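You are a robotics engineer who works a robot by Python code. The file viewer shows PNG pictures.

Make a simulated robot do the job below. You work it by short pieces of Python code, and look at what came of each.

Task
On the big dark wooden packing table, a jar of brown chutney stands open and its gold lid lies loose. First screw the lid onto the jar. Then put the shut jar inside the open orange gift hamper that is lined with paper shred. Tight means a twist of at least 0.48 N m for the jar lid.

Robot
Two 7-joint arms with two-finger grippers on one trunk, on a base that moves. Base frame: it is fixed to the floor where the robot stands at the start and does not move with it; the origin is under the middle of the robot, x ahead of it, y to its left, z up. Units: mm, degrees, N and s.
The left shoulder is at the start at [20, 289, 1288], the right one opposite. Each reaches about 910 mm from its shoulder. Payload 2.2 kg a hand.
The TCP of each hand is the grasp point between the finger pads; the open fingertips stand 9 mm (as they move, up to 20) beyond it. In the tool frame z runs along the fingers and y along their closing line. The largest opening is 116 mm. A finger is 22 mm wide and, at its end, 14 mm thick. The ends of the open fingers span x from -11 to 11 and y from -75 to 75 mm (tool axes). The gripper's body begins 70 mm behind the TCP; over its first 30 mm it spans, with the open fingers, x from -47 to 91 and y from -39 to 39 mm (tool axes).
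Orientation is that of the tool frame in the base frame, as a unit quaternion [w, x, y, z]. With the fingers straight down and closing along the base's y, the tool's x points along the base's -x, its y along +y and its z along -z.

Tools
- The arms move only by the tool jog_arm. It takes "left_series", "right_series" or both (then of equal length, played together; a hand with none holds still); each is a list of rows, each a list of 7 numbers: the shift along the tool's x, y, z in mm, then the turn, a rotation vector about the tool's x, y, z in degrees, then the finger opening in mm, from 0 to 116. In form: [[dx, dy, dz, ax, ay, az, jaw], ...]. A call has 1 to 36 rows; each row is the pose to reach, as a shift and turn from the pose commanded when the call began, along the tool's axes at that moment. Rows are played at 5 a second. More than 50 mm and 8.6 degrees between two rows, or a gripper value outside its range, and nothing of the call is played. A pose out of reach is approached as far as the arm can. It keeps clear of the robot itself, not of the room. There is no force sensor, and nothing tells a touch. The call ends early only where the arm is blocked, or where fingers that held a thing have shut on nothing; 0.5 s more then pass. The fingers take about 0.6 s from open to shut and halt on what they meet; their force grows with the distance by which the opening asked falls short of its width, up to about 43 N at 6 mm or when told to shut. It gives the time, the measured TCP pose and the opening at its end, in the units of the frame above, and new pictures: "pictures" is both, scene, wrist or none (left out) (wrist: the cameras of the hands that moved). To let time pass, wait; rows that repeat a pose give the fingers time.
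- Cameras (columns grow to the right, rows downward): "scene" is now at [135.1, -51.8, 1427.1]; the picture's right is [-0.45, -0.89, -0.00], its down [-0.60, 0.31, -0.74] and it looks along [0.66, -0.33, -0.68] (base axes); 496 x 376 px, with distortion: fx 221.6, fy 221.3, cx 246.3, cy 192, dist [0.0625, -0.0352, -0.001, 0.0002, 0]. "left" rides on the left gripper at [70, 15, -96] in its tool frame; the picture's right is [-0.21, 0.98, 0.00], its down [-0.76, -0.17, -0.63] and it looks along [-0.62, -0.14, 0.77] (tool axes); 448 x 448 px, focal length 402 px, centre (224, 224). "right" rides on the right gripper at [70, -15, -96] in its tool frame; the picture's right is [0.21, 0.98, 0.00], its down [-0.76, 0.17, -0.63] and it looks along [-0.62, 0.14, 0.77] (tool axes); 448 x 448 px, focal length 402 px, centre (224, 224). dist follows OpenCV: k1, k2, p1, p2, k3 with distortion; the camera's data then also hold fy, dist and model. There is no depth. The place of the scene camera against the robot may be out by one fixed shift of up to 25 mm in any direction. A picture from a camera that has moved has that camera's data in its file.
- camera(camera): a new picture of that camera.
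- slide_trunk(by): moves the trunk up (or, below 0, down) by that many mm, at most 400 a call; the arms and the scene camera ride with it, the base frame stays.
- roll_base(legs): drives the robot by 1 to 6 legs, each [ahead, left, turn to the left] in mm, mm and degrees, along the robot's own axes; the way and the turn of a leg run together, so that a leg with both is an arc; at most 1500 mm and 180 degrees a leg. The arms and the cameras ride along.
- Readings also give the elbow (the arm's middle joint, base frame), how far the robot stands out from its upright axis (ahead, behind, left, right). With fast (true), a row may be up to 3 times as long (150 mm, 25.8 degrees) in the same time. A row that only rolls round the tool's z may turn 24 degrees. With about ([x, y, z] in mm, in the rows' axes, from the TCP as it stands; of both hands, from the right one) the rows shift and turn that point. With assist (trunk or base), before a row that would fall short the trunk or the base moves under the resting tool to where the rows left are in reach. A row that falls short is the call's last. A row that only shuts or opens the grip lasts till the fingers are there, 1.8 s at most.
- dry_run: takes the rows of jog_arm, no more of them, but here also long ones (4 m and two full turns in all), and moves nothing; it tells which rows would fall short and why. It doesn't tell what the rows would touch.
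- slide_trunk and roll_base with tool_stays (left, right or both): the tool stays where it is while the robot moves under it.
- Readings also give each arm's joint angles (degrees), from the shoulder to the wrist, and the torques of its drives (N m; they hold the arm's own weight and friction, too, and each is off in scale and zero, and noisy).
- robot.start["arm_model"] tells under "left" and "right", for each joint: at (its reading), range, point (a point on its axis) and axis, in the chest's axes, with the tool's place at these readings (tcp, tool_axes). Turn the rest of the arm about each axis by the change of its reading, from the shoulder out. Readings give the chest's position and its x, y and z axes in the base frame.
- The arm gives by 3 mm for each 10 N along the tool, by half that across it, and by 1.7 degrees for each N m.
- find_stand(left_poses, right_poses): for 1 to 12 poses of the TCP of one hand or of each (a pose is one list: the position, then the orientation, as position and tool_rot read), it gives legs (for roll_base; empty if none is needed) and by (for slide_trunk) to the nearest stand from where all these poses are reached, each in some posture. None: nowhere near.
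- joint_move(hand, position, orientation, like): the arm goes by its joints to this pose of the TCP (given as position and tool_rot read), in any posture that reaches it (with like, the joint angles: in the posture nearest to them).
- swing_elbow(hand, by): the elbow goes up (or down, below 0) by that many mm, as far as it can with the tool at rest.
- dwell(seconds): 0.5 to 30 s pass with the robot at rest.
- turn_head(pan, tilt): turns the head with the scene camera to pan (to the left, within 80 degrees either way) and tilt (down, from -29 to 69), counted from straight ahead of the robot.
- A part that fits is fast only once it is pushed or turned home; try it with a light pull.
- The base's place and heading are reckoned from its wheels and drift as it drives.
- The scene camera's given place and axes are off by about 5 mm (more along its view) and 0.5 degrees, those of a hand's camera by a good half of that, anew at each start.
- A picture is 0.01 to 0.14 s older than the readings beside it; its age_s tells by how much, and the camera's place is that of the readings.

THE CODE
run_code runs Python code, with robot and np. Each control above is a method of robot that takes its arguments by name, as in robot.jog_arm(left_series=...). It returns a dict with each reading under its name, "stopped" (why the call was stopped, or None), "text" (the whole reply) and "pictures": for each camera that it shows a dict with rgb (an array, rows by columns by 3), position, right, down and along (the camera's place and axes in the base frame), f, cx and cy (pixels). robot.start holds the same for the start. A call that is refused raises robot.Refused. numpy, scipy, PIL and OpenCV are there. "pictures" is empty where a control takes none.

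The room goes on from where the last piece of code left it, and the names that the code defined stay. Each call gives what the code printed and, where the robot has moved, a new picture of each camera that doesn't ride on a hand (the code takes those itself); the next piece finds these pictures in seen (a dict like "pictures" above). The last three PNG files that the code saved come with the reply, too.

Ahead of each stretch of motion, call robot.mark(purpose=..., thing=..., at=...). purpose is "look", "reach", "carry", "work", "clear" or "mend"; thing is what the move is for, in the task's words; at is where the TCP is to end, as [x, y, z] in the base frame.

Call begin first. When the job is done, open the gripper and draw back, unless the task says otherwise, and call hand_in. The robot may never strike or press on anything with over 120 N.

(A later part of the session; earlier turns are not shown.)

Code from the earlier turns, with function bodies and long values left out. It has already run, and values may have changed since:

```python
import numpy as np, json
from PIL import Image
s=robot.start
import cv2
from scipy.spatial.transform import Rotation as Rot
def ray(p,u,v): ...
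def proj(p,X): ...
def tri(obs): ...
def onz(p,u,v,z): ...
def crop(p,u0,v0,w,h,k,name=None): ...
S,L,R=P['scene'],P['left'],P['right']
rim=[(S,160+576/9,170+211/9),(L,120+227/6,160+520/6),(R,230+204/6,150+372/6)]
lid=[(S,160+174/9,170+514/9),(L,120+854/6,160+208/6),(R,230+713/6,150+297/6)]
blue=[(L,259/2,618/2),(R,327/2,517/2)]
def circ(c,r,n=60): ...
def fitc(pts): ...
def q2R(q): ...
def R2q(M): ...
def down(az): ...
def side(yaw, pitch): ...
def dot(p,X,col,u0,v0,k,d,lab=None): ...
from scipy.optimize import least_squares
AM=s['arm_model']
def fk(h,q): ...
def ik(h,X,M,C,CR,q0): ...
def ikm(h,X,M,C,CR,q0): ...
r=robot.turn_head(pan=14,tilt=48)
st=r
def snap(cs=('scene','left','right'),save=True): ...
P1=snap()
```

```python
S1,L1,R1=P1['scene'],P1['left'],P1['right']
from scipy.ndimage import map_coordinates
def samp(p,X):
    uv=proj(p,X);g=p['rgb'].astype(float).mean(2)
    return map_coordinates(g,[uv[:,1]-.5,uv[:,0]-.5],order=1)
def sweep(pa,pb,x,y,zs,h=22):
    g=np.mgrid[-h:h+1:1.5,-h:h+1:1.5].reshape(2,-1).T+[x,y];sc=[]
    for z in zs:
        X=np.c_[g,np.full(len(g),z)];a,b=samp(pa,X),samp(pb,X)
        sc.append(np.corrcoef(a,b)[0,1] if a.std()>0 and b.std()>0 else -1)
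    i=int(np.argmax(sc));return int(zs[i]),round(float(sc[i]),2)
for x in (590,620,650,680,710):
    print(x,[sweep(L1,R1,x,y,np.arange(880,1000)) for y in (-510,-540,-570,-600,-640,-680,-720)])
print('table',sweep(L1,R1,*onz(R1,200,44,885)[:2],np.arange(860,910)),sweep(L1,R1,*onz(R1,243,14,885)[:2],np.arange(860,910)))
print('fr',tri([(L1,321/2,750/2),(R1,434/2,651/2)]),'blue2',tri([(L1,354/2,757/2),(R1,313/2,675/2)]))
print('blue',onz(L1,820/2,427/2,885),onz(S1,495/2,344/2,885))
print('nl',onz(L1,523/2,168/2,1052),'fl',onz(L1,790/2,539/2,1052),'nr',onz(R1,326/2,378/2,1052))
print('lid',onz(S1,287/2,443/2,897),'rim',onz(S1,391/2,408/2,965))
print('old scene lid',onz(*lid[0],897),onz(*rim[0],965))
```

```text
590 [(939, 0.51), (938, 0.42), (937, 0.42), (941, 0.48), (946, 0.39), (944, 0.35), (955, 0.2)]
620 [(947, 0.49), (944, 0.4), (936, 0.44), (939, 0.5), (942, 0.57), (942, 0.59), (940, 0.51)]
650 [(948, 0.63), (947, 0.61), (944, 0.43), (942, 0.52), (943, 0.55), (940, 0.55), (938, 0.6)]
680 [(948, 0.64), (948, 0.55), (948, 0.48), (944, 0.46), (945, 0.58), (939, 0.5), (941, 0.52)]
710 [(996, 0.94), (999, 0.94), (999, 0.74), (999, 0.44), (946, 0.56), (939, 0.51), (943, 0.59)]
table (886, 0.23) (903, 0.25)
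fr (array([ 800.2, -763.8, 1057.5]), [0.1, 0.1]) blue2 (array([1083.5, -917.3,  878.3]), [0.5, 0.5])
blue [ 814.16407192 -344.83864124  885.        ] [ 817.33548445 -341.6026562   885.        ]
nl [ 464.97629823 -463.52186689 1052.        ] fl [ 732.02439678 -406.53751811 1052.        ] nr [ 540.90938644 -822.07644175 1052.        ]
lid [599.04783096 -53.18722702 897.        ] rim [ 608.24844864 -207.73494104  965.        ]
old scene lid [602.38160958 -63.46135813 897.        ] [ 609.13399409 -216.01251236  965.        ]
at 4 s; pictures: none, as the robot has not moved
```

```python
from scipy.spatial.transform import Slerp
from scipy.interpolate import PchipInterpolator
def pose(h,r=None):
    r=r or st;return np.array(r[h+'_position'],float),q2R(r[h+'_tool_rot'])
def rows_to(h,wps,n,ease=True):
    X0,M0=pose(h);J0=JAW[h]
    Xs=np.array([X0]+[w[0] for w in wps],float);Ms=Rot.from_matrix([M0]+[w[1] for w in wps]);Js=[J0]+[w[2] for w in wps]
    d=[max(np.linalg.norm(Xs[i+1]-Xs[i])/50,np.degrees((Ms[i].inv()*Ms[i+1]).magnitude())/8.6,1e-3) for i in range(len(wps))]
    t=np.r_[0,np.cumsum(d)]/sum(d);pi=PchipInterpolator(t,Xs);sl=Slerp(t,Ms)
    v=np.ones(n)
    if ease and n>=6: v[0]=v[-1]=.35;v[1]=v[-2]=.75
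    u=np.clip(np.cumsum(v)/v.sum(),0,t[-1]);rows=[]
    for a in u:
        rows.append([float(x) for x in np.r_[M0.T@(pi(a)-X0),np.degrees(Rot.from_matrix(M0.T@sl(a).as_matrix()).as_rotvec()),np.interp(a,t,Js)]])
    return rows
def steps(rows):
    a=np.vstack([np.zeros(7),rows]);Rr=Rot.from_rotvec(np.radians(a[:,3:6]))
    return np.linalg.norm(np.diff(a[:,:3],axis=0),axis=1).max().round(1),np.degrees((Rr[:-1].inv()*Rr[1:]).magnitude()).max().round(1)
JAW={'left':114,'right':114}
LID=np.array([596,-56,897.]);JAR=np.array([605,-211,965.])
MS=side(35,10)
lr=rows_to('left',[([530,-230,1170],down(215),95),([596,-56,1000],down(250),82)],17)
pre=np.array([605,-211,930.])-MS[:,2]*100+[0,0,25]
rr=rows_to('right',[([400,-470,1200],side(80,55),110),(pre,MS,105)],24)
print(steps(lr),steps(rr),pre)
print(robot.dry_run(left_series=lr)['text']);print(robot.dry_run(right_series=rr)['text'])
C=np.array(st['chest position']);CR=np.array(st['chest axes']).T
qg,e,el=ikm('right',pre+[0,0,20],MS,C,CR,np.array([40,0,60,80,-30,50,100.]));print(qg.round(),e,el)
q0=np.array(st['right_joint angles'])
for a in np.linspace(0,1,9):
    p,m,pts=fk('right',q0+(qg-q0)*a);print((C+CR@p).round(),(C+CR@pts[5]).round(),(C+CR@pts[3]).round())
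X0,M0=pose('right');q=q0
for row in rr[1::2]:
    q,e,el=ik('right',X0+M0@row[:3],M0@Rot.from_rotvec(np.radians(row[3:6])).as_matrix(),C,CR,q);print(q.round(),round(e,1),el.round(),(C+CR@fk('right',q)[2][5]).round())
```

```text
(np.float64(37.0), np.float64(5.9)) (np.float64(41.2), np.float64(7.0)) [ 524.32927159 -267.48625215  972.36481777]
every row is in reach
right hand would fall short: row 15, 16, 17, 18, 19, 20, 21, 22, 23, 24 (row 15: the arm would meet the other arm; short by 28.0 mm and 7.0 degrees; another posture of the arm reaches the last pose; with assist the robot looks for a place from which the rows are in reach)
[ 45.  11.  87. 109. -30.  51.  77.] 0.009133963478068361 [ 301.8728632  -717.70758289 1029.62870967]
[ 341. -742. 1361.] [ 341. -742. 1568.] [  57. -912. 1504.]
[ 413. -672. 1307.] [ 405. -714. 1510.] [ 127. -904. 1506.]
[ 467. -591. 1249.] [ 456. -679. 1437.] [ 200. -894. 1484.]
[ 501. -505. 1195.] [ 487. -638. 1353.] [ 268. -880. 1438.]
[ 521. -422. 1150.] [ 497. -592. 1266.] [ 322. -862. 1371.]
[ 531. -352. 1115.] [ 484. -542. 1185.] [ 356. -836. 1288.]
[ 537. -301. 1084.] [ 453. -489. 1115.] [ 365. -804. 1197.]
[ 538. -274. 1046.] [ 408. -436. 1062.] [ 346. -764. 1108.]
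[ 524. -268.  992.] [ 357. -385. 1029.] [ 302. -718. 1030.]
[169.  54.  43. 119. -42. -94.  55.] 0.0 [  62. -908. 1510.] [ 349. -737. 1560.]
[168.  50.  42. 120. -35. -87.  69.] 0.0 [  74. -895. 1526.] [ 360. -715. 1543.]
[166.  47.  41. 123. -30. -78.  81.] 0.0 [  89. -882. 1539.] [ 369. -694. 1519.]
[164.  43.  39. 126. -25. -66.  92.] 0.0 [ 107. -867. 1551.] [ 375. -672. 1488.]
[161.  38.  38. 129. -21. -53. 102.] 0.0 [ 132. -849. 1563.] [ 379. -648. 1453.]
[157.  32.  38. 132. -16. -38. 112.] 0.0 [ 163. -824. 1572.] [ 381. -620. 1414.]
[153.  25.  39. 135. -10. -22. 119.] 0.0 [ 204. -793. 1576.] [ 379. -589. 1372.]
[143.  21.  41. 139.  -8.   3. 121.] 0.0 [ 259. -778. 1551.] [ 362. -563. 1313.]
[128.  14.  44. 139.  -9.  30. 122.] 0.0 [ 337. -750. 1490.] [ 350. -526. 1238.]
[110.   5.  46. 132. -13.  53. 123.] 0.0 [ 401. -710. 1392.] [ 347. -479. 1153.]
[ 93.  -3.  46. 118. -19.  68. 125.] 0.0 [ 426. -662. 1284.] [ 351. -421. 1061.]
[ 84.  -7.  46. 107. -23.  73. 128.] 0.0 [ 423. -632. 1228.] [ 357. -385. 1008.]
at 4 s; pictures: scene
```

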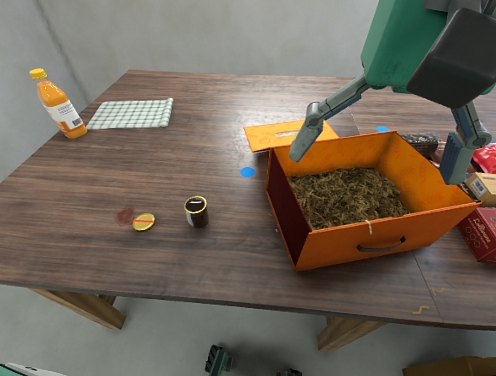

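```python
MS=side(30,10)
pre=np.array([605,-211,930.])-MS[:,2]*85+[0,0,25]
lr=rows_to('left',[([530,-230,1170],down(215),98),([596,-56,990],down(250),82)],23)
rr=rows_to('right',[([400,-470,1200],side(78,55),110),(pre,MS,105)],23)
print(steps(lr),steps(rr))
t=robot.dry_run(left_series=lr,right_series=rr)['text'];print(t)
def show(r):
    print('stopped',r['stopped'],'t',r['t'])
    for h in('left','right'):
        print(h,r[h+'_position'],r[h+'_tool_rot'],r[h+'_grip_width'],'\n  q',r[h+'_joint angles'],'tq',r[h+'_joint torques'],'el',r[h+'_elbow'])
    print(r['chest position'],r['robot x, y, heading'])
if t.startswith('every'):
    robot.mark(purpose="reach",thing="gold lid (left hand) and chutney jar (right hand)",at=[596,-56,990])
    st=robot.jog_arm(left_series=lr,right_series=rr);JAW.update(left=82,right=105);show(st)
    P2=snap();st2=st
```

```text
(np.float64(27.1), np.float64(4.3)) (np.float64(44.7), np.float64(7.5))
every row is in reach
stopped None t 10.5
left [593.0, -55.8, 990.8] [0.001, -0.574, 0.819, -0.001] 79.5 
  q [135.9, 16.6, -4.9, 120.6, -32.7, -15.5, 99.9] tq [16.34, -4.55, 1.35, -3.54, 0.15, -0.08, 0.08] el [479.6, -15.4, 1516.8]
right [534.5, -253.0, 973.0] [-0.166, 0.739, 0.199, 0.622] 102.5 
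  q [83.0, -11.2, 46.9, 104.0, -17.9, 77.7, 126.6] tq [11.71, -0.6, 5.06, 1.43, -1.57, 1.03, -0.06] el [421.4, -606.2, 1227.0]
[114.2, -331.5, 1289.4] [106.4, -330.6, -13.3]
at 11 s; pictures: scene, scene.png, left.png, right.png
```

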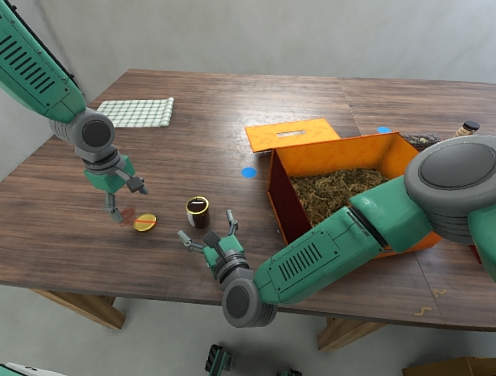

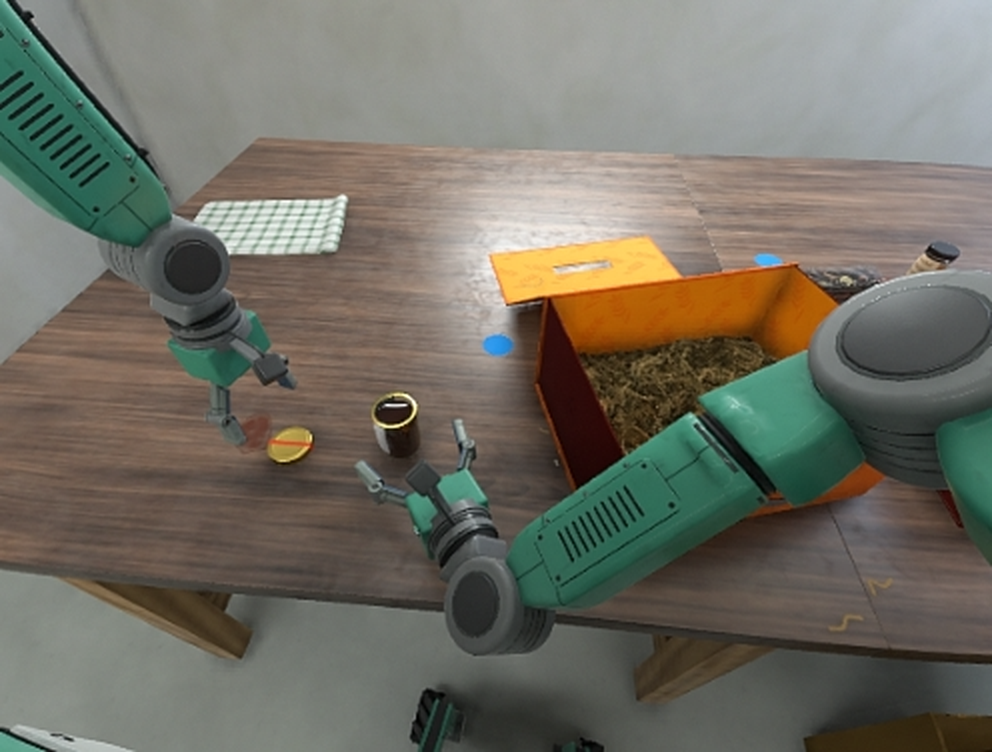

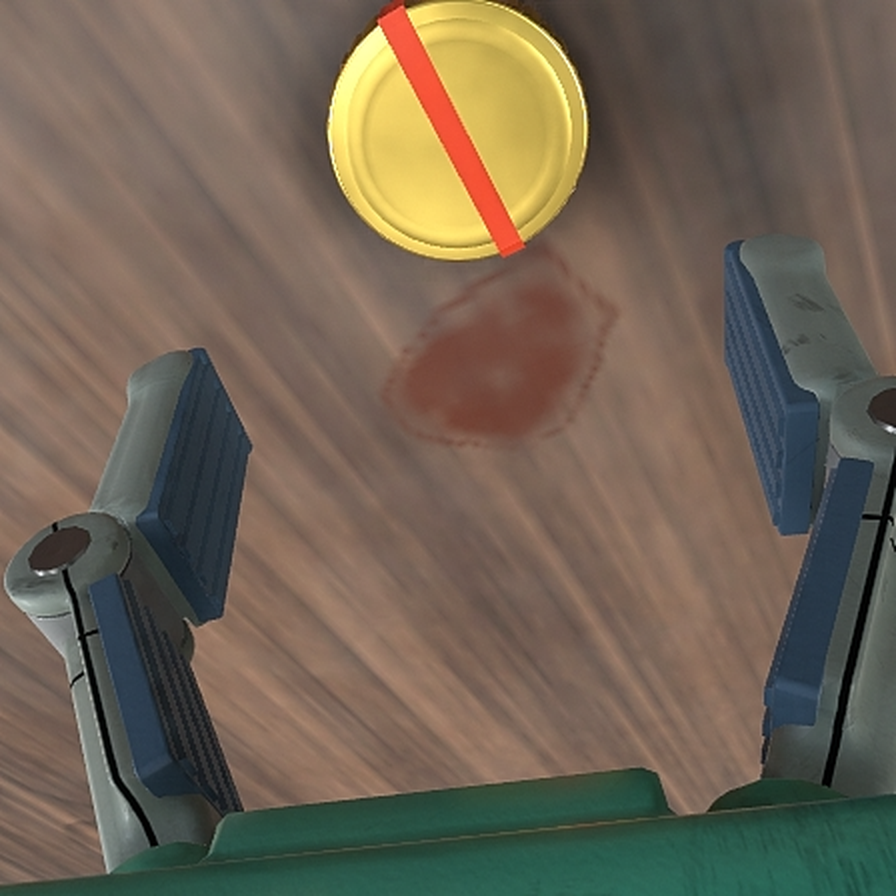

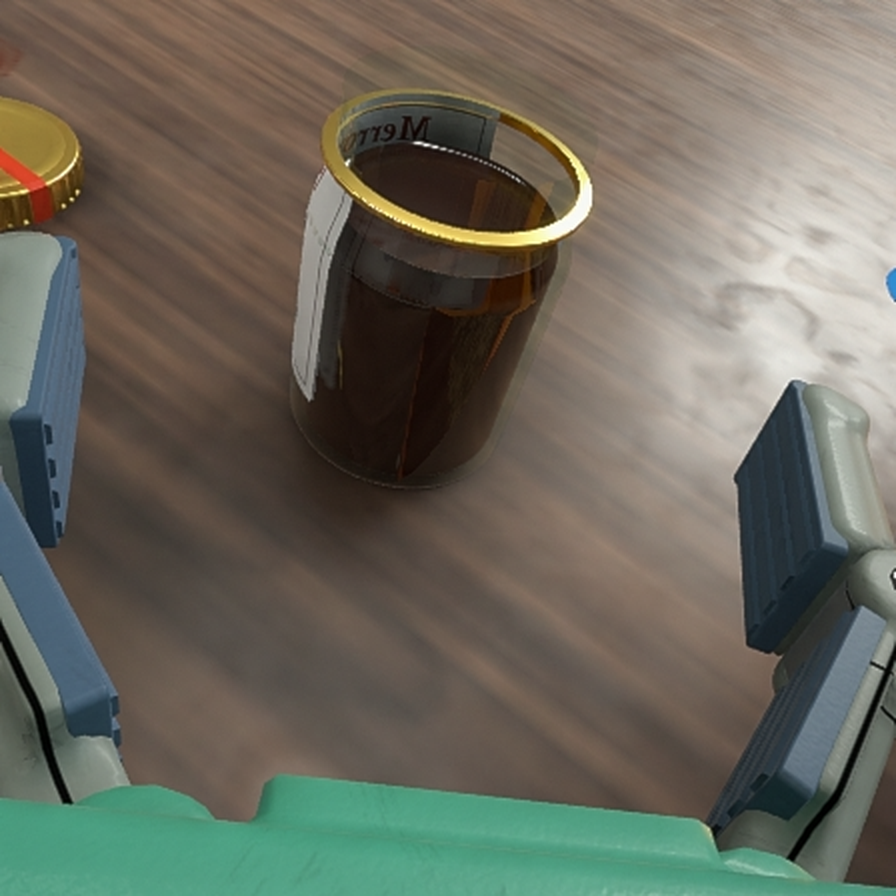

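```python
S2,L2,R2=P2['scene'],P2['left'],P2['right']
def toolcam(p,h,r):
    X,M=pose(h,r);o=dict(p);o['position']=M.T@(p['position']-X)
    for k in('right','down','along'):o[k]=M.T@p[k]
    return o
def onax(p,u,v,ax,val):
    o,d=ray(p,u,v);return (o+d*(val-o[ax])/d[ax]).round(1)
Lt=toolcam(L2,'left',st);Rt=toolcam(R2,'right',st);print(Lt['position'],Rt['position'])
print('L pads',[onax(Lt,u/2,v/2,1,y) for u,v,y in [(203,349,-39.75),(252,445,-39.75),(725,246,39.75),(725,362,39.75),(160,520,-39.75),(222,615,-39.75),(786,405,39.75),(781,532,39.75)]])
print('L pads by x',[onax(Lt,u/2,v/2,0,y) for u,v,y in [(203,349,11),(252,445,-11),(725,246,11),(725,362,-11)]])
print('R pads',[onax(Rt,u/2,v/2,1,y) for u,v,y in [(76,242,-51.25),(86,352,-51.25),(793,382,51.25),(735,478,51.25),(42,420,-51.25),(58,545,-51.25),(840,552,51.25),(748,645,51.25)]])
def edge_pts(p,mask):
    cs,_=cv2.findContours(mask.astype(np.uint8),cv2.RETR_EXTERNAL,cv2.CHAIN_APPROX_NONE)
    return max(cs,key=len)[:,0]+.5
lp=[(329,130),(588,125),(455,261),(365,222),(550,222),(350,60),(560,42),(425,3),(495,3)]
for z in (894,897,900):print(z,fitc([onz(L2,u/2,v/2,z) for u,v in lp]))
print('stripe end',tri([(L2,390/2,14/2),(R2,39/2,187/2)]))
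rp=[(321,140),(350,101),(410,89),(500,106),(570,150),(593,200),(565,238),(500,252),(420,236),(350,195)]
for z in (962,965,968):print(z,fitc([onz(R2,u/2,v/2,z) for u,v in rp]))
for z in (882,885,888):print('base',z,fitc([onz(R2,u/2,v/2,z) for u,v in [(290,405),(310,447),(350,475),(410,489),(455,482),(485,462)]]))
a=np.array(crop(R2,140,10,180,130,6)).astype(float)
Image.fromarray(np.clip((a-70)*3,0,255).astype(np.uint8)).save('a.png')
crop(R2,0,35,70,90,10,'b.png')
crop(L2,150,0,160,140,6,'c.png')
```

```text
[ 68.30196073  14.81971959 -95.07511805] [ 71.43198122 -15.83125014 -96.10516936]
L pads [array([  7.5, -39.8,  17.8]), array([-14.2, -39.8,  18.8]), array([16.8, 39.8,  0.9]), array([-1.2, 39.8,  0.9]), array([  1.8, -39.8, -16.6]), array([-19.6, -39.8, -15.9]), array([  9.8,  39.8, -24.1]), array([ -9.4,  39.8, -24.9])]
L pads by x [array([ 11. , -36.6,  11.2]), array([-11. , -37.7,  14.4]), array([11. , 42.6, 11.7]), array([-11. ,  43.3,  14.5])]
R pads [array([ 19.8, -51.2,  -3.2]), array([  3.1, -51.2,  -2.6]), array([14.2, 51.2,  6.4]), array([-6.1, 51.2,  6.7]), array([  3.1, -51.2, -18. ]), array([-19.3, -51.2, -17.8]), array([  6.9,  51.2, -22.6]), array([-18. ,  51.2, -19.1])]
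894 (array([588.1, -59.6]), 30.3)
897 (array([587.6, -60.5]), 29.8)
900 (array([587.1, -61.3]), 29.3)
stripe end (array([584.7, -93.1, 910. ]), [1.2, 1.2])
962 (array([ 618.2, -207. ]), 33.8)
965 (array([ 613.2, -209.3]), 32.7)
968 (array([ 608.2, -211.5]), 31.7)
base 882 (array([ 613.3, -208.4]), 32.9)
base 885 (array([ 610.6, -209.6]), 32.3)
base 888 (array([ 607.9, -210.9]), 31.8)
at 11 s; pictures: a.png, b.png, c.png
```

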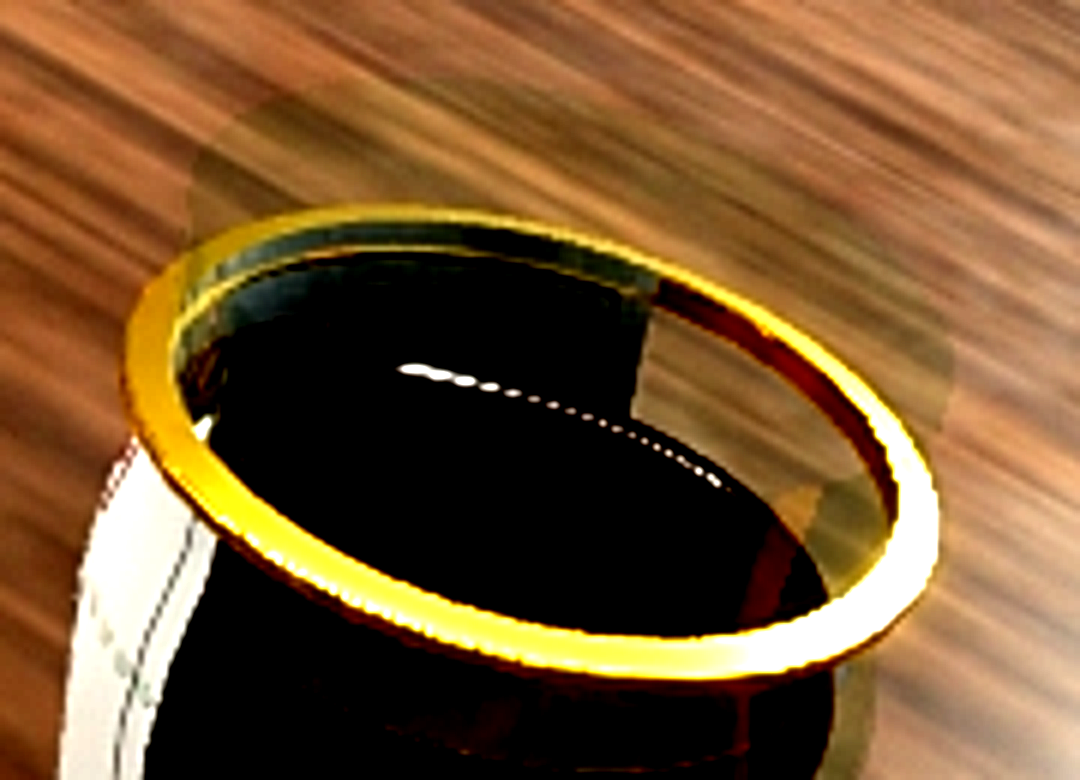

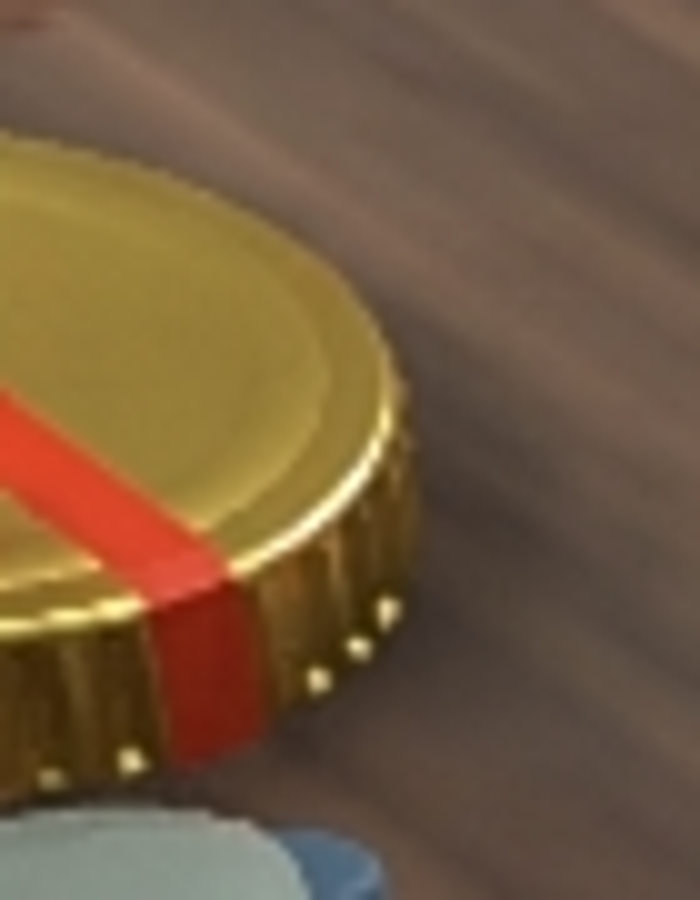

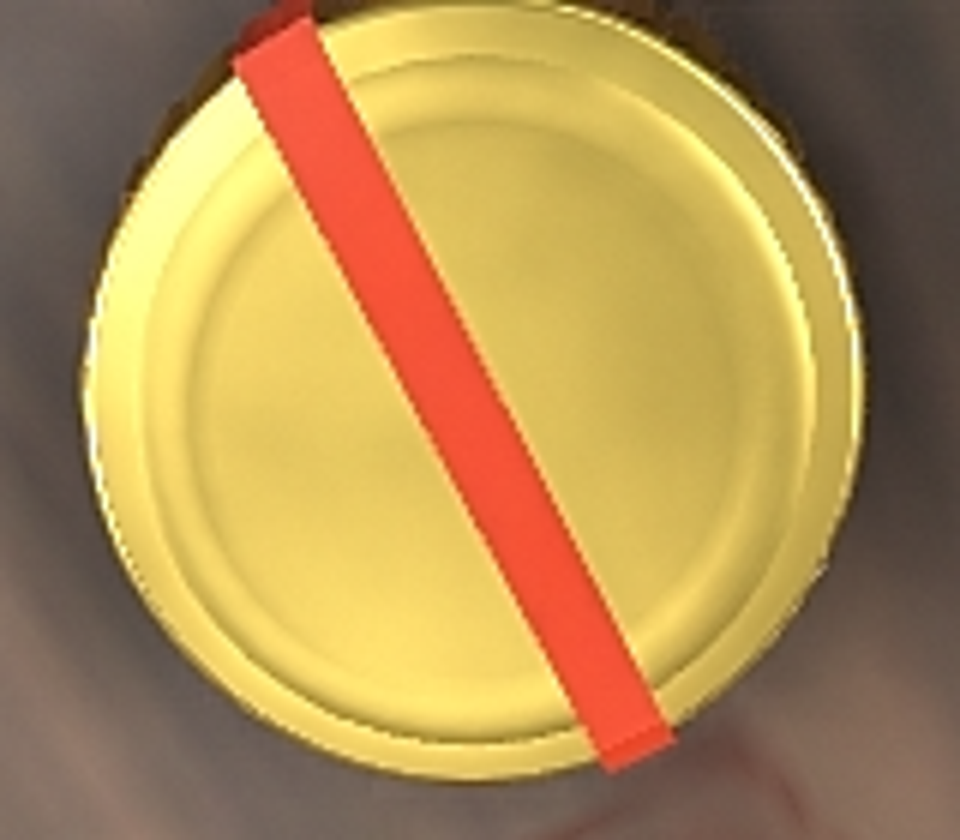

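```python
def bright(im,g=0.7):
    a=np.array(im)/255.;return Image.fromarray((a**g*255).astype(np.uint8))
def pair(ims,name):
    W=sum(i.width for i in ims);H=max(i.height for i in ims);o=Image.new('RGB',(W,H));x=0
    for i in ims:o.paste(i,(x,0));x+=i.width
    o.save(name)
pair([bright(crop(L2,0,165,140,160,6))],'a.png')
pair([bright(crop(L2,348,110,100,170,6))],'b.png')
pair([bright(crop(R2,0,110,60,180,6)),bright(crop(R2,358,180,90,160,6))],'c.png')
for p,h,r in [(L,'left',s),(L2,'left',st2),(R,'right',s),(R2,'right',st2)]:
    t=toolcam(p,h,r);print(h,[t[k].round(3) for k in('position','right','down','along')])
```

```text
left [array([ 68.8,  15.4, -94.6]), array([-0.214,  0.977, -0.002]), array([-0.756, -0.167, -0.633]), array([-0.619, -0.135,  0.774])]
left [array([ 68.302,  14.82 , -95.075]), array([-0.213,  0.977,  0.   ]), array([-0.757, -0.165, -0.632]), array([-0.618, -0.135,  0.775])]
right [array([ 70.232, -16.068, -95.732]), array([ 0.216,  0.976, -0.001]), array([-0.757,  0.167, -0.632]), array([-0.617,  0.137,  0.775])]
right [array([ 71.432, -15.831, -96.105]), array([ 0.215,  0.977, -0.001]), array([-0.758,  0.166, -0.631]), array([-0.616,  0.136,  0.776])]
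at 11 s; pictures: a.png, b.png, c.png
```

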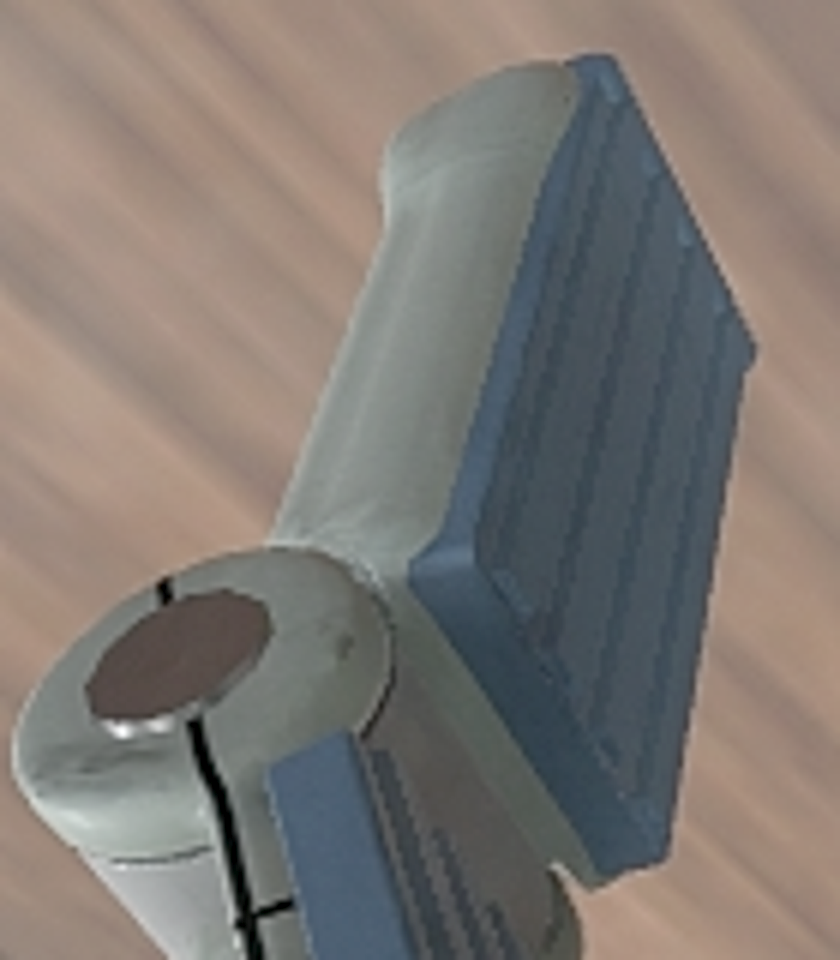

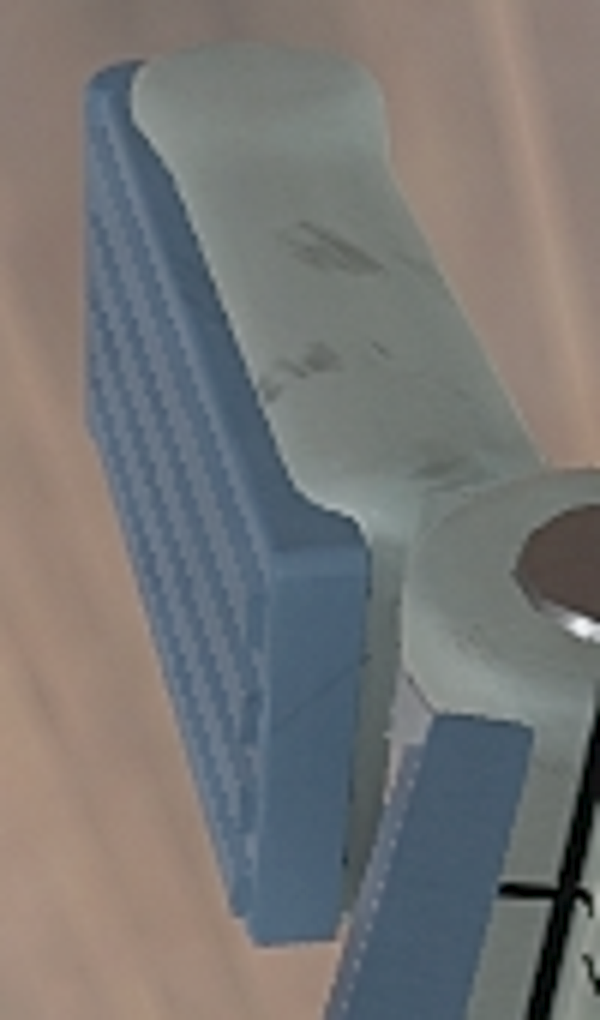

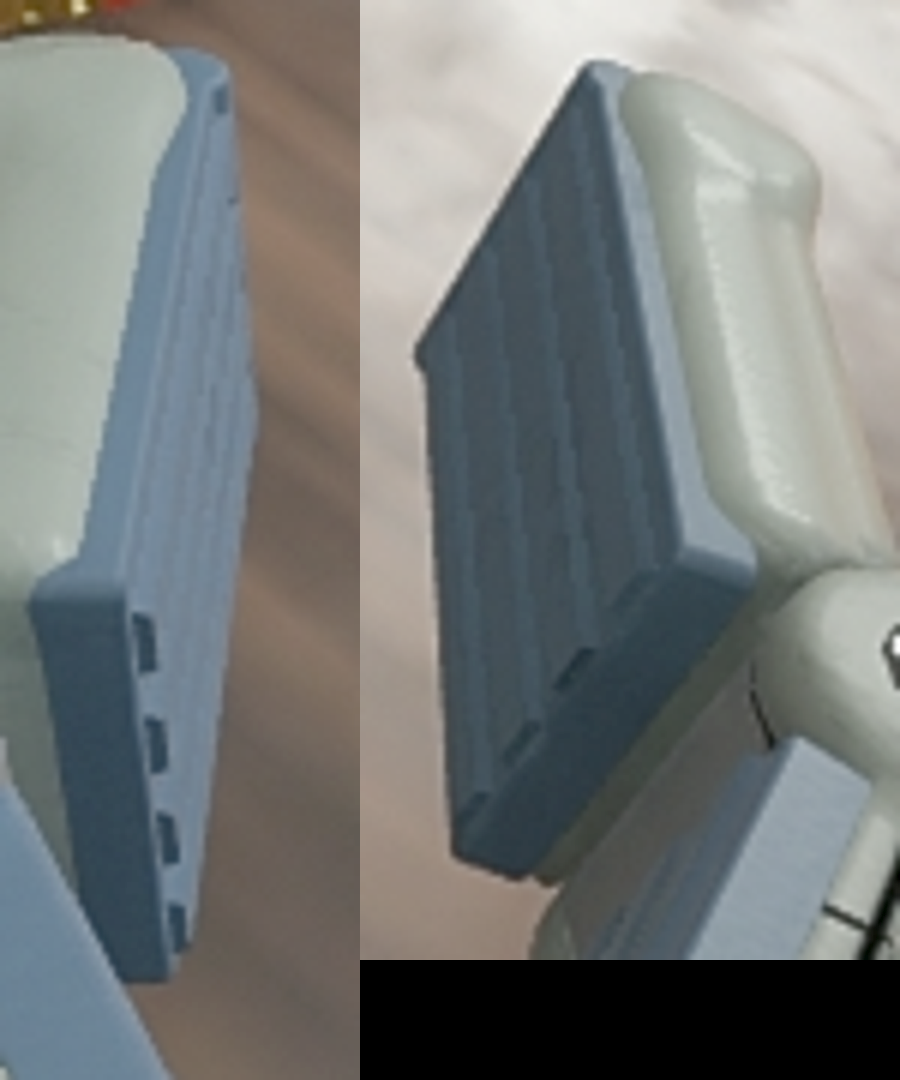

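```python
obs=[('left',79.5,-1,[(612/6,165+58/6),(757/6,165+350/6),(475/6,165+562/6),(668/6,165+860/6)]),
('left',79.5,1,[(348+88/6,110+78/6),(348+87/6,110+425/6),(348+272/6,110+565/6),(348+253/6,110+945/6)]),
('right',102.5,-1,[(226/6,110+60/6),(259/6,110+410/6),(125/6,110+592/6),(170/6,110+980/6)]),
('right',102.5,1,[(358+230/6,180+62/6),(358+55/6,180+355/6),(358+320/6,180+555/6),(358+93/6,180+855/6)]),
('left',114.1,-1,[(33,200.5),(64,247.5),(25,280),(66,330)]),
('right',114.4,1,[(421.5,201.5),(390.5,248.5),(434,282.5),(391,332.5)]),
('right',114.4,-1,[(3,121),(12,182.5)])]
def avg(a,b):
    o=dict(a)
    for k in('position','right','down','along'):o[k]=(a[k]+b[k])/2
    return o
TC={'left':avg(toolcam(L,'left',s),toolcam(L2,'left',st2)),'right':avg(toolcam(R,'right',s),toolcam(R2,'right',st2))}
def adj(t,d):
    o=dict(t);Q=Rot.from_rotvec(np.radians(d[3:6])).as_matrix();o['position']=t['position']+d[:3]
    for k in('right','down','along'):o[k]=Q@t[k]
    o['f']=t['f']*(1+d[6]/100)
    return o
def padres(x):
    cam={'left':adj(TC['left'],x[:7]),'right':adj(TC['right'],x[7:14])};w,e,ln,z80,z102,z114=x[14:20];res=[]
    for h,g,sg,pts in obs:
        zt=z80 if g<90 else z102 if g<110 else z114;y=sg*(g/2+e)
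        X=np.array([[w,y,zt],[-w,y,zt],[w,y,zt-ln],[-w,y,zt-ln]])[:len(pts)]
        res+=list((proj(cam[h],X)-pts).ravel())
    pri=np.array([3,3,3,.3,.3,.3,.7]*2)
    return np.r_[res,x[:14]/pri,(w-10.6)/.5,(e-.5)/1,(z114-9.3)/1]
x0=np.r_[np.zeros(14),10.6,.5,35,17,13,9.3]
f=least_squares(padres,x0);print(f.x.round(2));print(f.fun.round(1))
print(np.sqrt(np.diag(np.linalg.inv(f.jac.T@f.jac))).round(2))
CAL={'left':adj(TC['left'],f.x[:7]),'right':adj(TC['right'],f.x[7:14])}
def wcam(p,h,r):
    X,M=pose(h,r);t=CAL[h];o=dict(t);o['rgb']=p['rgb'];o['position']=X+M@t['position']
    for k in('right','down','along'):o[k]=M@t[k]
    return o
Lc,Rc=wcam(L2,'left',st2),wcam(R2,'right',st2)
for z in (894,897,900):print(z,fitc([onz(Lc,u/2,v/2,z) for u,v in lp]))
print('stripe end',tri([(Lc,150+272/6,40/6),(Rc,19,35+59)]))
for z in (962,965,968):print(z,fitc([onz(Rc,u/2,v/2,z) for u,v in rp]))
L0c,R0c=wcam(L,'left',s),wcam(R,'right',s)
print(tri([(L0c,*rim[1][1:]),(R0c,*rim[2][1:])]),tri([(L0c,*lid[1][1:]),(R0c,*lid[2][1:])]),tri([(L0c,*blue[0][1:]),(R0c,*blue[1][1:])]))
```

```text
[ 7.95 -4.6   7.34 -1.02 -4.46  0.22  5.05 11.02 -2.    8.11 -1.05 -5.74
 -1.15 10.84 10.33 -3.19 29.49 10.89 10.45  7.58]
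[  0.6   6.2   2.8   7.2   1.9  -1.9   3.7  -1.9  -2.8   5.   -2.7   6.2
   3.1  -5.1   1.3  -6.8   7.3   4.3   4.8   6.5 -16.6  -6.6 -15.1  -9.3
  -7.7   1.9  -9.9   0.3   8.4  -0.7   6.   -4.7  11.2  -1.   12.6  -0.2
 -14.9  -0.5 -13.2  -3.4 -11.5   1.  -14.2   0.5  11.6   2.3  11.   -2.8
  13.8   4.8  11.1   5.1   2.6  -1.5   2.4  -3.4 -14.9   0.7   7.2   3.7
  -0.7   2.7  -3.5 -19.1  -3.8  15.5  -0.5  -3.7  -1.7]
[0.9  0.51 1.26 0.19 0.23 0.18 0.64 0.85 0.55 1.22 0.17 0.22 0.16 0.63
 0.11 0.4  0.3  0.98 0.95 0.92]
894 (array([592.9, -51.4]), 29.5)
897 (array([592.3, -52.6]), 29.0)
900 (array([591.7, -53.8]), 28.5)
stripe end (array([602. , -79. , 862.2]), [7.4, 7.4])
962 (array([ 598.6, -219.9]), 25.1)
965 (array([ 594.8, -221.5]), 24.4)
968 (array([ 590.9, -223. ]), 23.7)
(array([ 631.9, -213.5,  992. ]), [9.9, 9.9]) (array([638.9, -67.9, 919.7]), [10.0, 10.0]) (array([ 817.3, -331.1,  944. ]), [11.5, 11.5])
at 11 s; pictures: none, as the robot has not moved
```

```python
for h,g,sg,pts in obs:
    print(h,g,sg,[onax(TC[h],u,v,0,x) for (u,v),x in zip(pts,[10.6,-10.6,10.6,-10.6])])
def padres(x):
    cam={'left':adj(TC['left'],x[:7]),'right':adj(TC['right'],x[7:14])};w,w2=x[14:16];res=[]
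    for i,(h,g,sg,pts) in enumerate(obs[:6]):
        yt,zt,yr,zr=x[16+4*i:20+4*i]
        X=np.array([[w,yt,zt],[-w,yt,zt],[w2,yr,zr],[-w2,yr,zr]])
        res+=list((proj(cam[h],X)-pts).ravel())
    pri=np.array([3,3,3,.3,.3,.3,.7]*2)
    return np.r_[res,x[:14]/pri,(w-10.6)/.5,(w2-10.6)/.5]
x0=np.r_[np.zeros(14),10.6,10.6,np.ravel([[sg*g/2,12,sg*g/2,-22] for h,g,sg,_ in obs[:6]])]
f=least_squares(padres,x0);print(f.x[:16].round(2));print(f.x[16:].reshape(-1,4).round(1));print(f.fun.round(1))
```

```text
left 79.5 -1 [array([ 10.6, -36.6,  12.3]), array([-10.6, -37. ,  13.8]), array([ 10.6, -32.8, -26. ]), array([-10.6, -33.8, -24. ])]
left 79.5 1 [array([10.6, 43.2, 12.8]), array([-10.6,  43.5,  14.3]), array([ 10.6,  39.7, -25.3]), array([-10.6,  40.3, -24. ])]
right 102.5 -1 [array([ 10.6, -57.4,  12.7]), array([-10.6, -57.6,  14.1]), array([ 10.6, -47.3, -26.7]), array([-10.6, -47.7, -26.1])]
right 102.5 1 [array([10.6, 54.7, 12.2]), array([-10.6,  54.3,  11.7]), array([ 10.6,  44.6, -26.6]), array([-10.6,  45. , -25.9])]
left 114.1 -1 [array([ 10.6, -57.1,   4.7]), array([-10.6, -58. ,   6.3]), array([ 10.6, -45. , -30.4]), array([-10.6, -45.6, -29.2])]
right 114.4 1 [array([10.6, 62. ,  8.2]), array([-10.6,  62.2,   8.6]), array([ 10.6,  49.8, -28.9]), array([-10.6,  49.4, -28.6])]
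right 114.4 -1 [array([ 10.6, -65.2,   8.5]), array([-10.6, -65.3,   9.1])]
[ 2.27  0.    0.    0.   -0.13  0.17 -0.22 -0.23  0.   -0.   -0.   -0.14
 -0.04 -0.15 10.47 10.34]
[[-38.8  16.5 -35.2 -22.8]
 [ 44.1  16.6  40.6 -22.7]
 [-57.3  12.5 -47.4 -27. ]
 [ 54.2  11.1  44.7 -26.8]
 [-60.4   8.8 -47.7 -27.8]
 [ 61.8   7.7  49.4 -29.3]]
[ 0.2  0.1 -0.3 -0.  -0.1 -1.   0.1  1.  -0.2  0.   0.2 -0.   0.2 -0.1
 -0.3  0.1  0.5 -0.9 -0.4  0.9 -0.3 -0.4  0.4  0.3 -0.4  0.7  0.4 -0.6
 -0.2 -0.3  0.2  0.3  0.2 -0.1 -0.2  0.1  0.9  0.  -1.   0.1  0.  -0.1
 -0.   0.1 -1.3  0.1  1.4  0.1  0.8  0.   0.   0.  -0.4  0.6 -0.3 -0.1
  0.  -0.  -0.  -0.5 -0.1 -0.2 -0.3 -0.5]
at 11 s; pictures: none, as the robot has not moved
```

```python
lidL0=[(120+u/6,160+v/6) for u,v in [(734,222),(975,200),(858,108),(850,307),(770,140),(945,145),(765,280),(940,275)]]
lidR0=[(230+u/6,150+v/6) for u,v in [(609,315),(817,277),(735,212),(690,381)]]
rimL0=[(120+u/6,160+v/6) for u,v in [(99,515),(356,530),(215,428),(245,613)]]
rimR0=[(230+u/6,150+v/6) for u,v in [(88,380),(319,360),(210,280),(195,464)]]
lidL2=[(150+u/6,v/6) for u,v in [(84,400),(865,385),(470,781),(190,665),(760,665),(160,165),(760,115),(400,12),(620,25)]]
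lidR2=[(u/10,35+v/10) for u,v in [(0,130),(200,178),(330,275),(405,420),(340,530),(100,622),(0,638)]]
rimR2=[(140+u/6,10+v/6) for u,v in [(124,350),(190,252),(390,203),(600,238),(830,365),(938,520),(850,645),(680,682),(450,645),(250,535)]]
neckR2=[(140+u/6,10+v/6) for u,v in [(186,200),(225,122),(320,86),(450,77),(620,108),(800,190),(915,285),(955,370)]]
baseR2=[(u/2,v/2) for u,v in [(290,405),(310,447),(350,475),(410,489),(455,482),(485,462)]]
def wc(t,h,r):
    X,M=pose(h,r);o=dict(t);o['position']=X+M@t['position']
    for k in('right','down','along'):o[k]=M@t[k]
    return o
def cres(p,pts,c,r,sig):
    return [(np.linalg.norm((onz(p,u,v,c[2])-c)[:2])-r)/sig for u,v in pts]
def allres(x):
    cam={'left':adj(TC['left'],x[:7]),'right':adj(TC['right'],x[7:14])};w,w2=x[14:16];res=[]
    for i,(h,g,sg,pts) in enumerate(obs[:6]):
        yt,zt,yr,zr=x[16+4*(i//2):20+4*(i//2)];yt*=sg;yr*=sg
        res+=list((proj(cam[h],np.array([[w,yt,zt],[-w,yt,zt],[w2,yr,zr],[-w2,yr,zr]]))-pts).ravel())
    l0,j0,l2,j2=x[28:31],x[31:34],x[34:37],x[37:40];rl,rj=x[40:42]
    a,b,c,d=wc(cam['left'],'left',s),wc(cam['right'],'right',s),wc(cam['left'],'left',st2),wc(cam['right'],'right',st2)
    res+=cres(a,lidL0,l0,rl,1.5)+cres(b,lidR0,l0,rl,1.5)+cres(a,rimL0,j0,rj,1.5)+cres(b,rimR0,j0,rj,1.5)
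    res+=cres(c,lidL2,l2,rl,.7)+cres(d,lidR2,l2,rl,1.5)+cres(d,rimR2,j2,rj,.7)
    res+=[(l0[2]-l2[2])/2.5,(j0[2]-j2[2])/2.5,(np.linalg.norm(l0-j0)-np.linalg.norm(l2-j2))/1.5,((j0-l0)[2]-(j2-l2)[2])/1.5]
    pri=np.array([2.5,2.5,2.5,.3,.3,.3,.5]*2)
    return np.r_[res,x[:14]/pri,(w-10.6)/.5,(w2-10.6)/.5,(x[25]-9)/1]
x0=np.r_[np.zeros(14),10.6,10.6,41,16,38,-23,56,12,46,-27,61,9,48,-28,597,-67,897,605,-221,965,590,-58,897,607,-211,965,29.5,30]
f=least_squares(allres,x0);x=f.x
print(x[:16].round(2),x[16:28].reshape(-1,4).round(1),x[28:40].reshape(-1,3).round(1),x[40:].round(1),sep='\n');print(f.fun.round(1))
CAL={'left':adj(TC['left'],x[:7]),'right':adj(TC['right'],x[7:14])}
Lc,Rc=wcam(L2,'left',st2),wcam(R2,'right',st2)
print('stripe end',tri([(Lc,150+272/6,40/6),(Rc,19,35+59)]))
j2=x[37:40]
for n,pts,z0 in [('neck',neckR2,980),('base',baseR2,885)]:
    g=least_squares(lambda y:cres(Rc,pts,np.r_[j2[:2],y[0]],y[1],1),[z0,28]);print(n,g.x.round(1),g.fun.round(1))
L0c,R0c=wcam(L,'left',s),wcam(R,'right',s)
print('blue',tri([(L0c,*blue[0][1:]),(R0c,*blue[1][1:])]))
E=onz(Rc,19,35+59,x[36]);print(E,[(dz,proj(Rc,E-[0,0,dz]).round(1)) for dz in (12,14,16,18)],'obs',22.3,35+75.5)
```

```text
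[ 3.31 -2.52 -1.74 -0.04 -0.17  0.19 -0.04  0.15  1.11  0.14  0.04 -0.14
 -0.2  -0.14 10.56 10.43]
[[ 41.9  16.3  38.4 -23.5]
 [ 56.1  12.6  46.3 -26.4]
 [ 63.8   8.6  51.1 -28.6]]
[[ 589.7  -71.2  908.7]
 [ 598.2 -221.9  974.4]
 [ 587.4  -66.4  908. ]
 [ 598.3 -216.9  973.7]]
[28.5 28.9]
[ 0.3  0.1 -0.3 -0.1 -0.1 -1.   0.1  0.8 -0.2  0.2  0.2 -0.1  0.2  0.1
 -0.2  0.   0.3 -0.4 -0.7  1.7  0.  -1.1  0.4 -0.2 -0.3 -0.1  0.4 -1.4
  0.   0.4  0.1  1.1  0.5 -0.3 -0.1 -0.3  0.6  0.3 -1.3  0.1  0.4  0.1
  0.1  0.3 -1.4 -0.1  1.  -0.   0.   0.4  0.5  0.3  0.3 -0.4  0.2  0.6
 -0.  -0.   0.5  0.2  0.5  0.   0.2 -0.3 -0.   0.1 -0.2  0.5  0.1 -0.1
 -1.1 -0.1  0.3 -0.2  0.2 -0.7 -0.2  0.2  0.6 -0.3  0.4  0.7 -0.1 -0.2
 -0.1 -0.3  0.6  0.5 -1.2  0.2 -0.1  0.5  0.5 -1.   0.3  0.3  0.   0.
  1.3 -1.  -0.7 -0.1 -0.6  0.6 -0.1  0.1  0.4  0.1  0.1 -0.5 -0.7 -0.3
 -0.1 -0.3 -0.4]
stripe end (array([584.9, -95.7, 909.2]), [0.0, 0.0])
neck [984.8  26. ] [-0.   0.2 -0.1  0.3  0.2 -0.4 -0.2  0.1]
base [898.6  29.7] [ 0.1  0.3 -0.  -0.1 -0.  -0.2]
blue (array([ 802. , -356.1,  898.8]), [0.9, 0.9])
[585.85679629 -94.34403644 908.03370929] [(12, array([[ 22.2, 111.4]])), (14, array([[ 22.7, 114.2]])), (16, array([[ 23.2, 116.9]])), (18, array([[ 23.7, 119.6]]))] obs 22.3 110.5
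at 11 s; pictures: none, as the robot has not moved
```

```python
xfit=x.copy()
JC=np.array([598.5,-216.5,944.])
lr=rows_to('left',[([587.4,-66,944],down(250),74)],5)
rr=rows_to('right',[(JC-MS[:,2]*32+[0,0,4],MS,92)],5)
robot.mark(purpose="reach",thing="gold lid (left hand) and chutney jar (right hand)",at=[587,-66,918])
st=robot.jog_arm(left_series=lr,right_series=rr);JAW.update(left=74,right=92);show(st)
P3=snap();st3=st
```

```text
stopped None t 12.0
left [587.1, -65.6, 944.6] [-0.002, -0.574, 0.819, 0.0] 72.6 
  q [128.1, 13.7, -4.4, 119.0, -31.5, -9.4, 101.0] tq [17.66, -3.54, 0.4, -2.46, 0.16, -0.01, 0.13] el [503.0, -39.9, 1484.5]
right [568.3, -230.0, 951.7] [-0.165, 0.742, 0.198, 0.619] 90.3 
  q [79.2, -13.1, 48.2, 93.5, -18.5, 70.4, 126.5] tq [12.57, -1.16, 5.5, 1.12, -1.56, 1.17, -0.03] el [415.6, -595.1, 1200.7]
[114.0, -331.6, 1289.0] [106.4, -330.7, -13.3]
at 12 s; pictures: scene, scene.png, left.png, right.png
```

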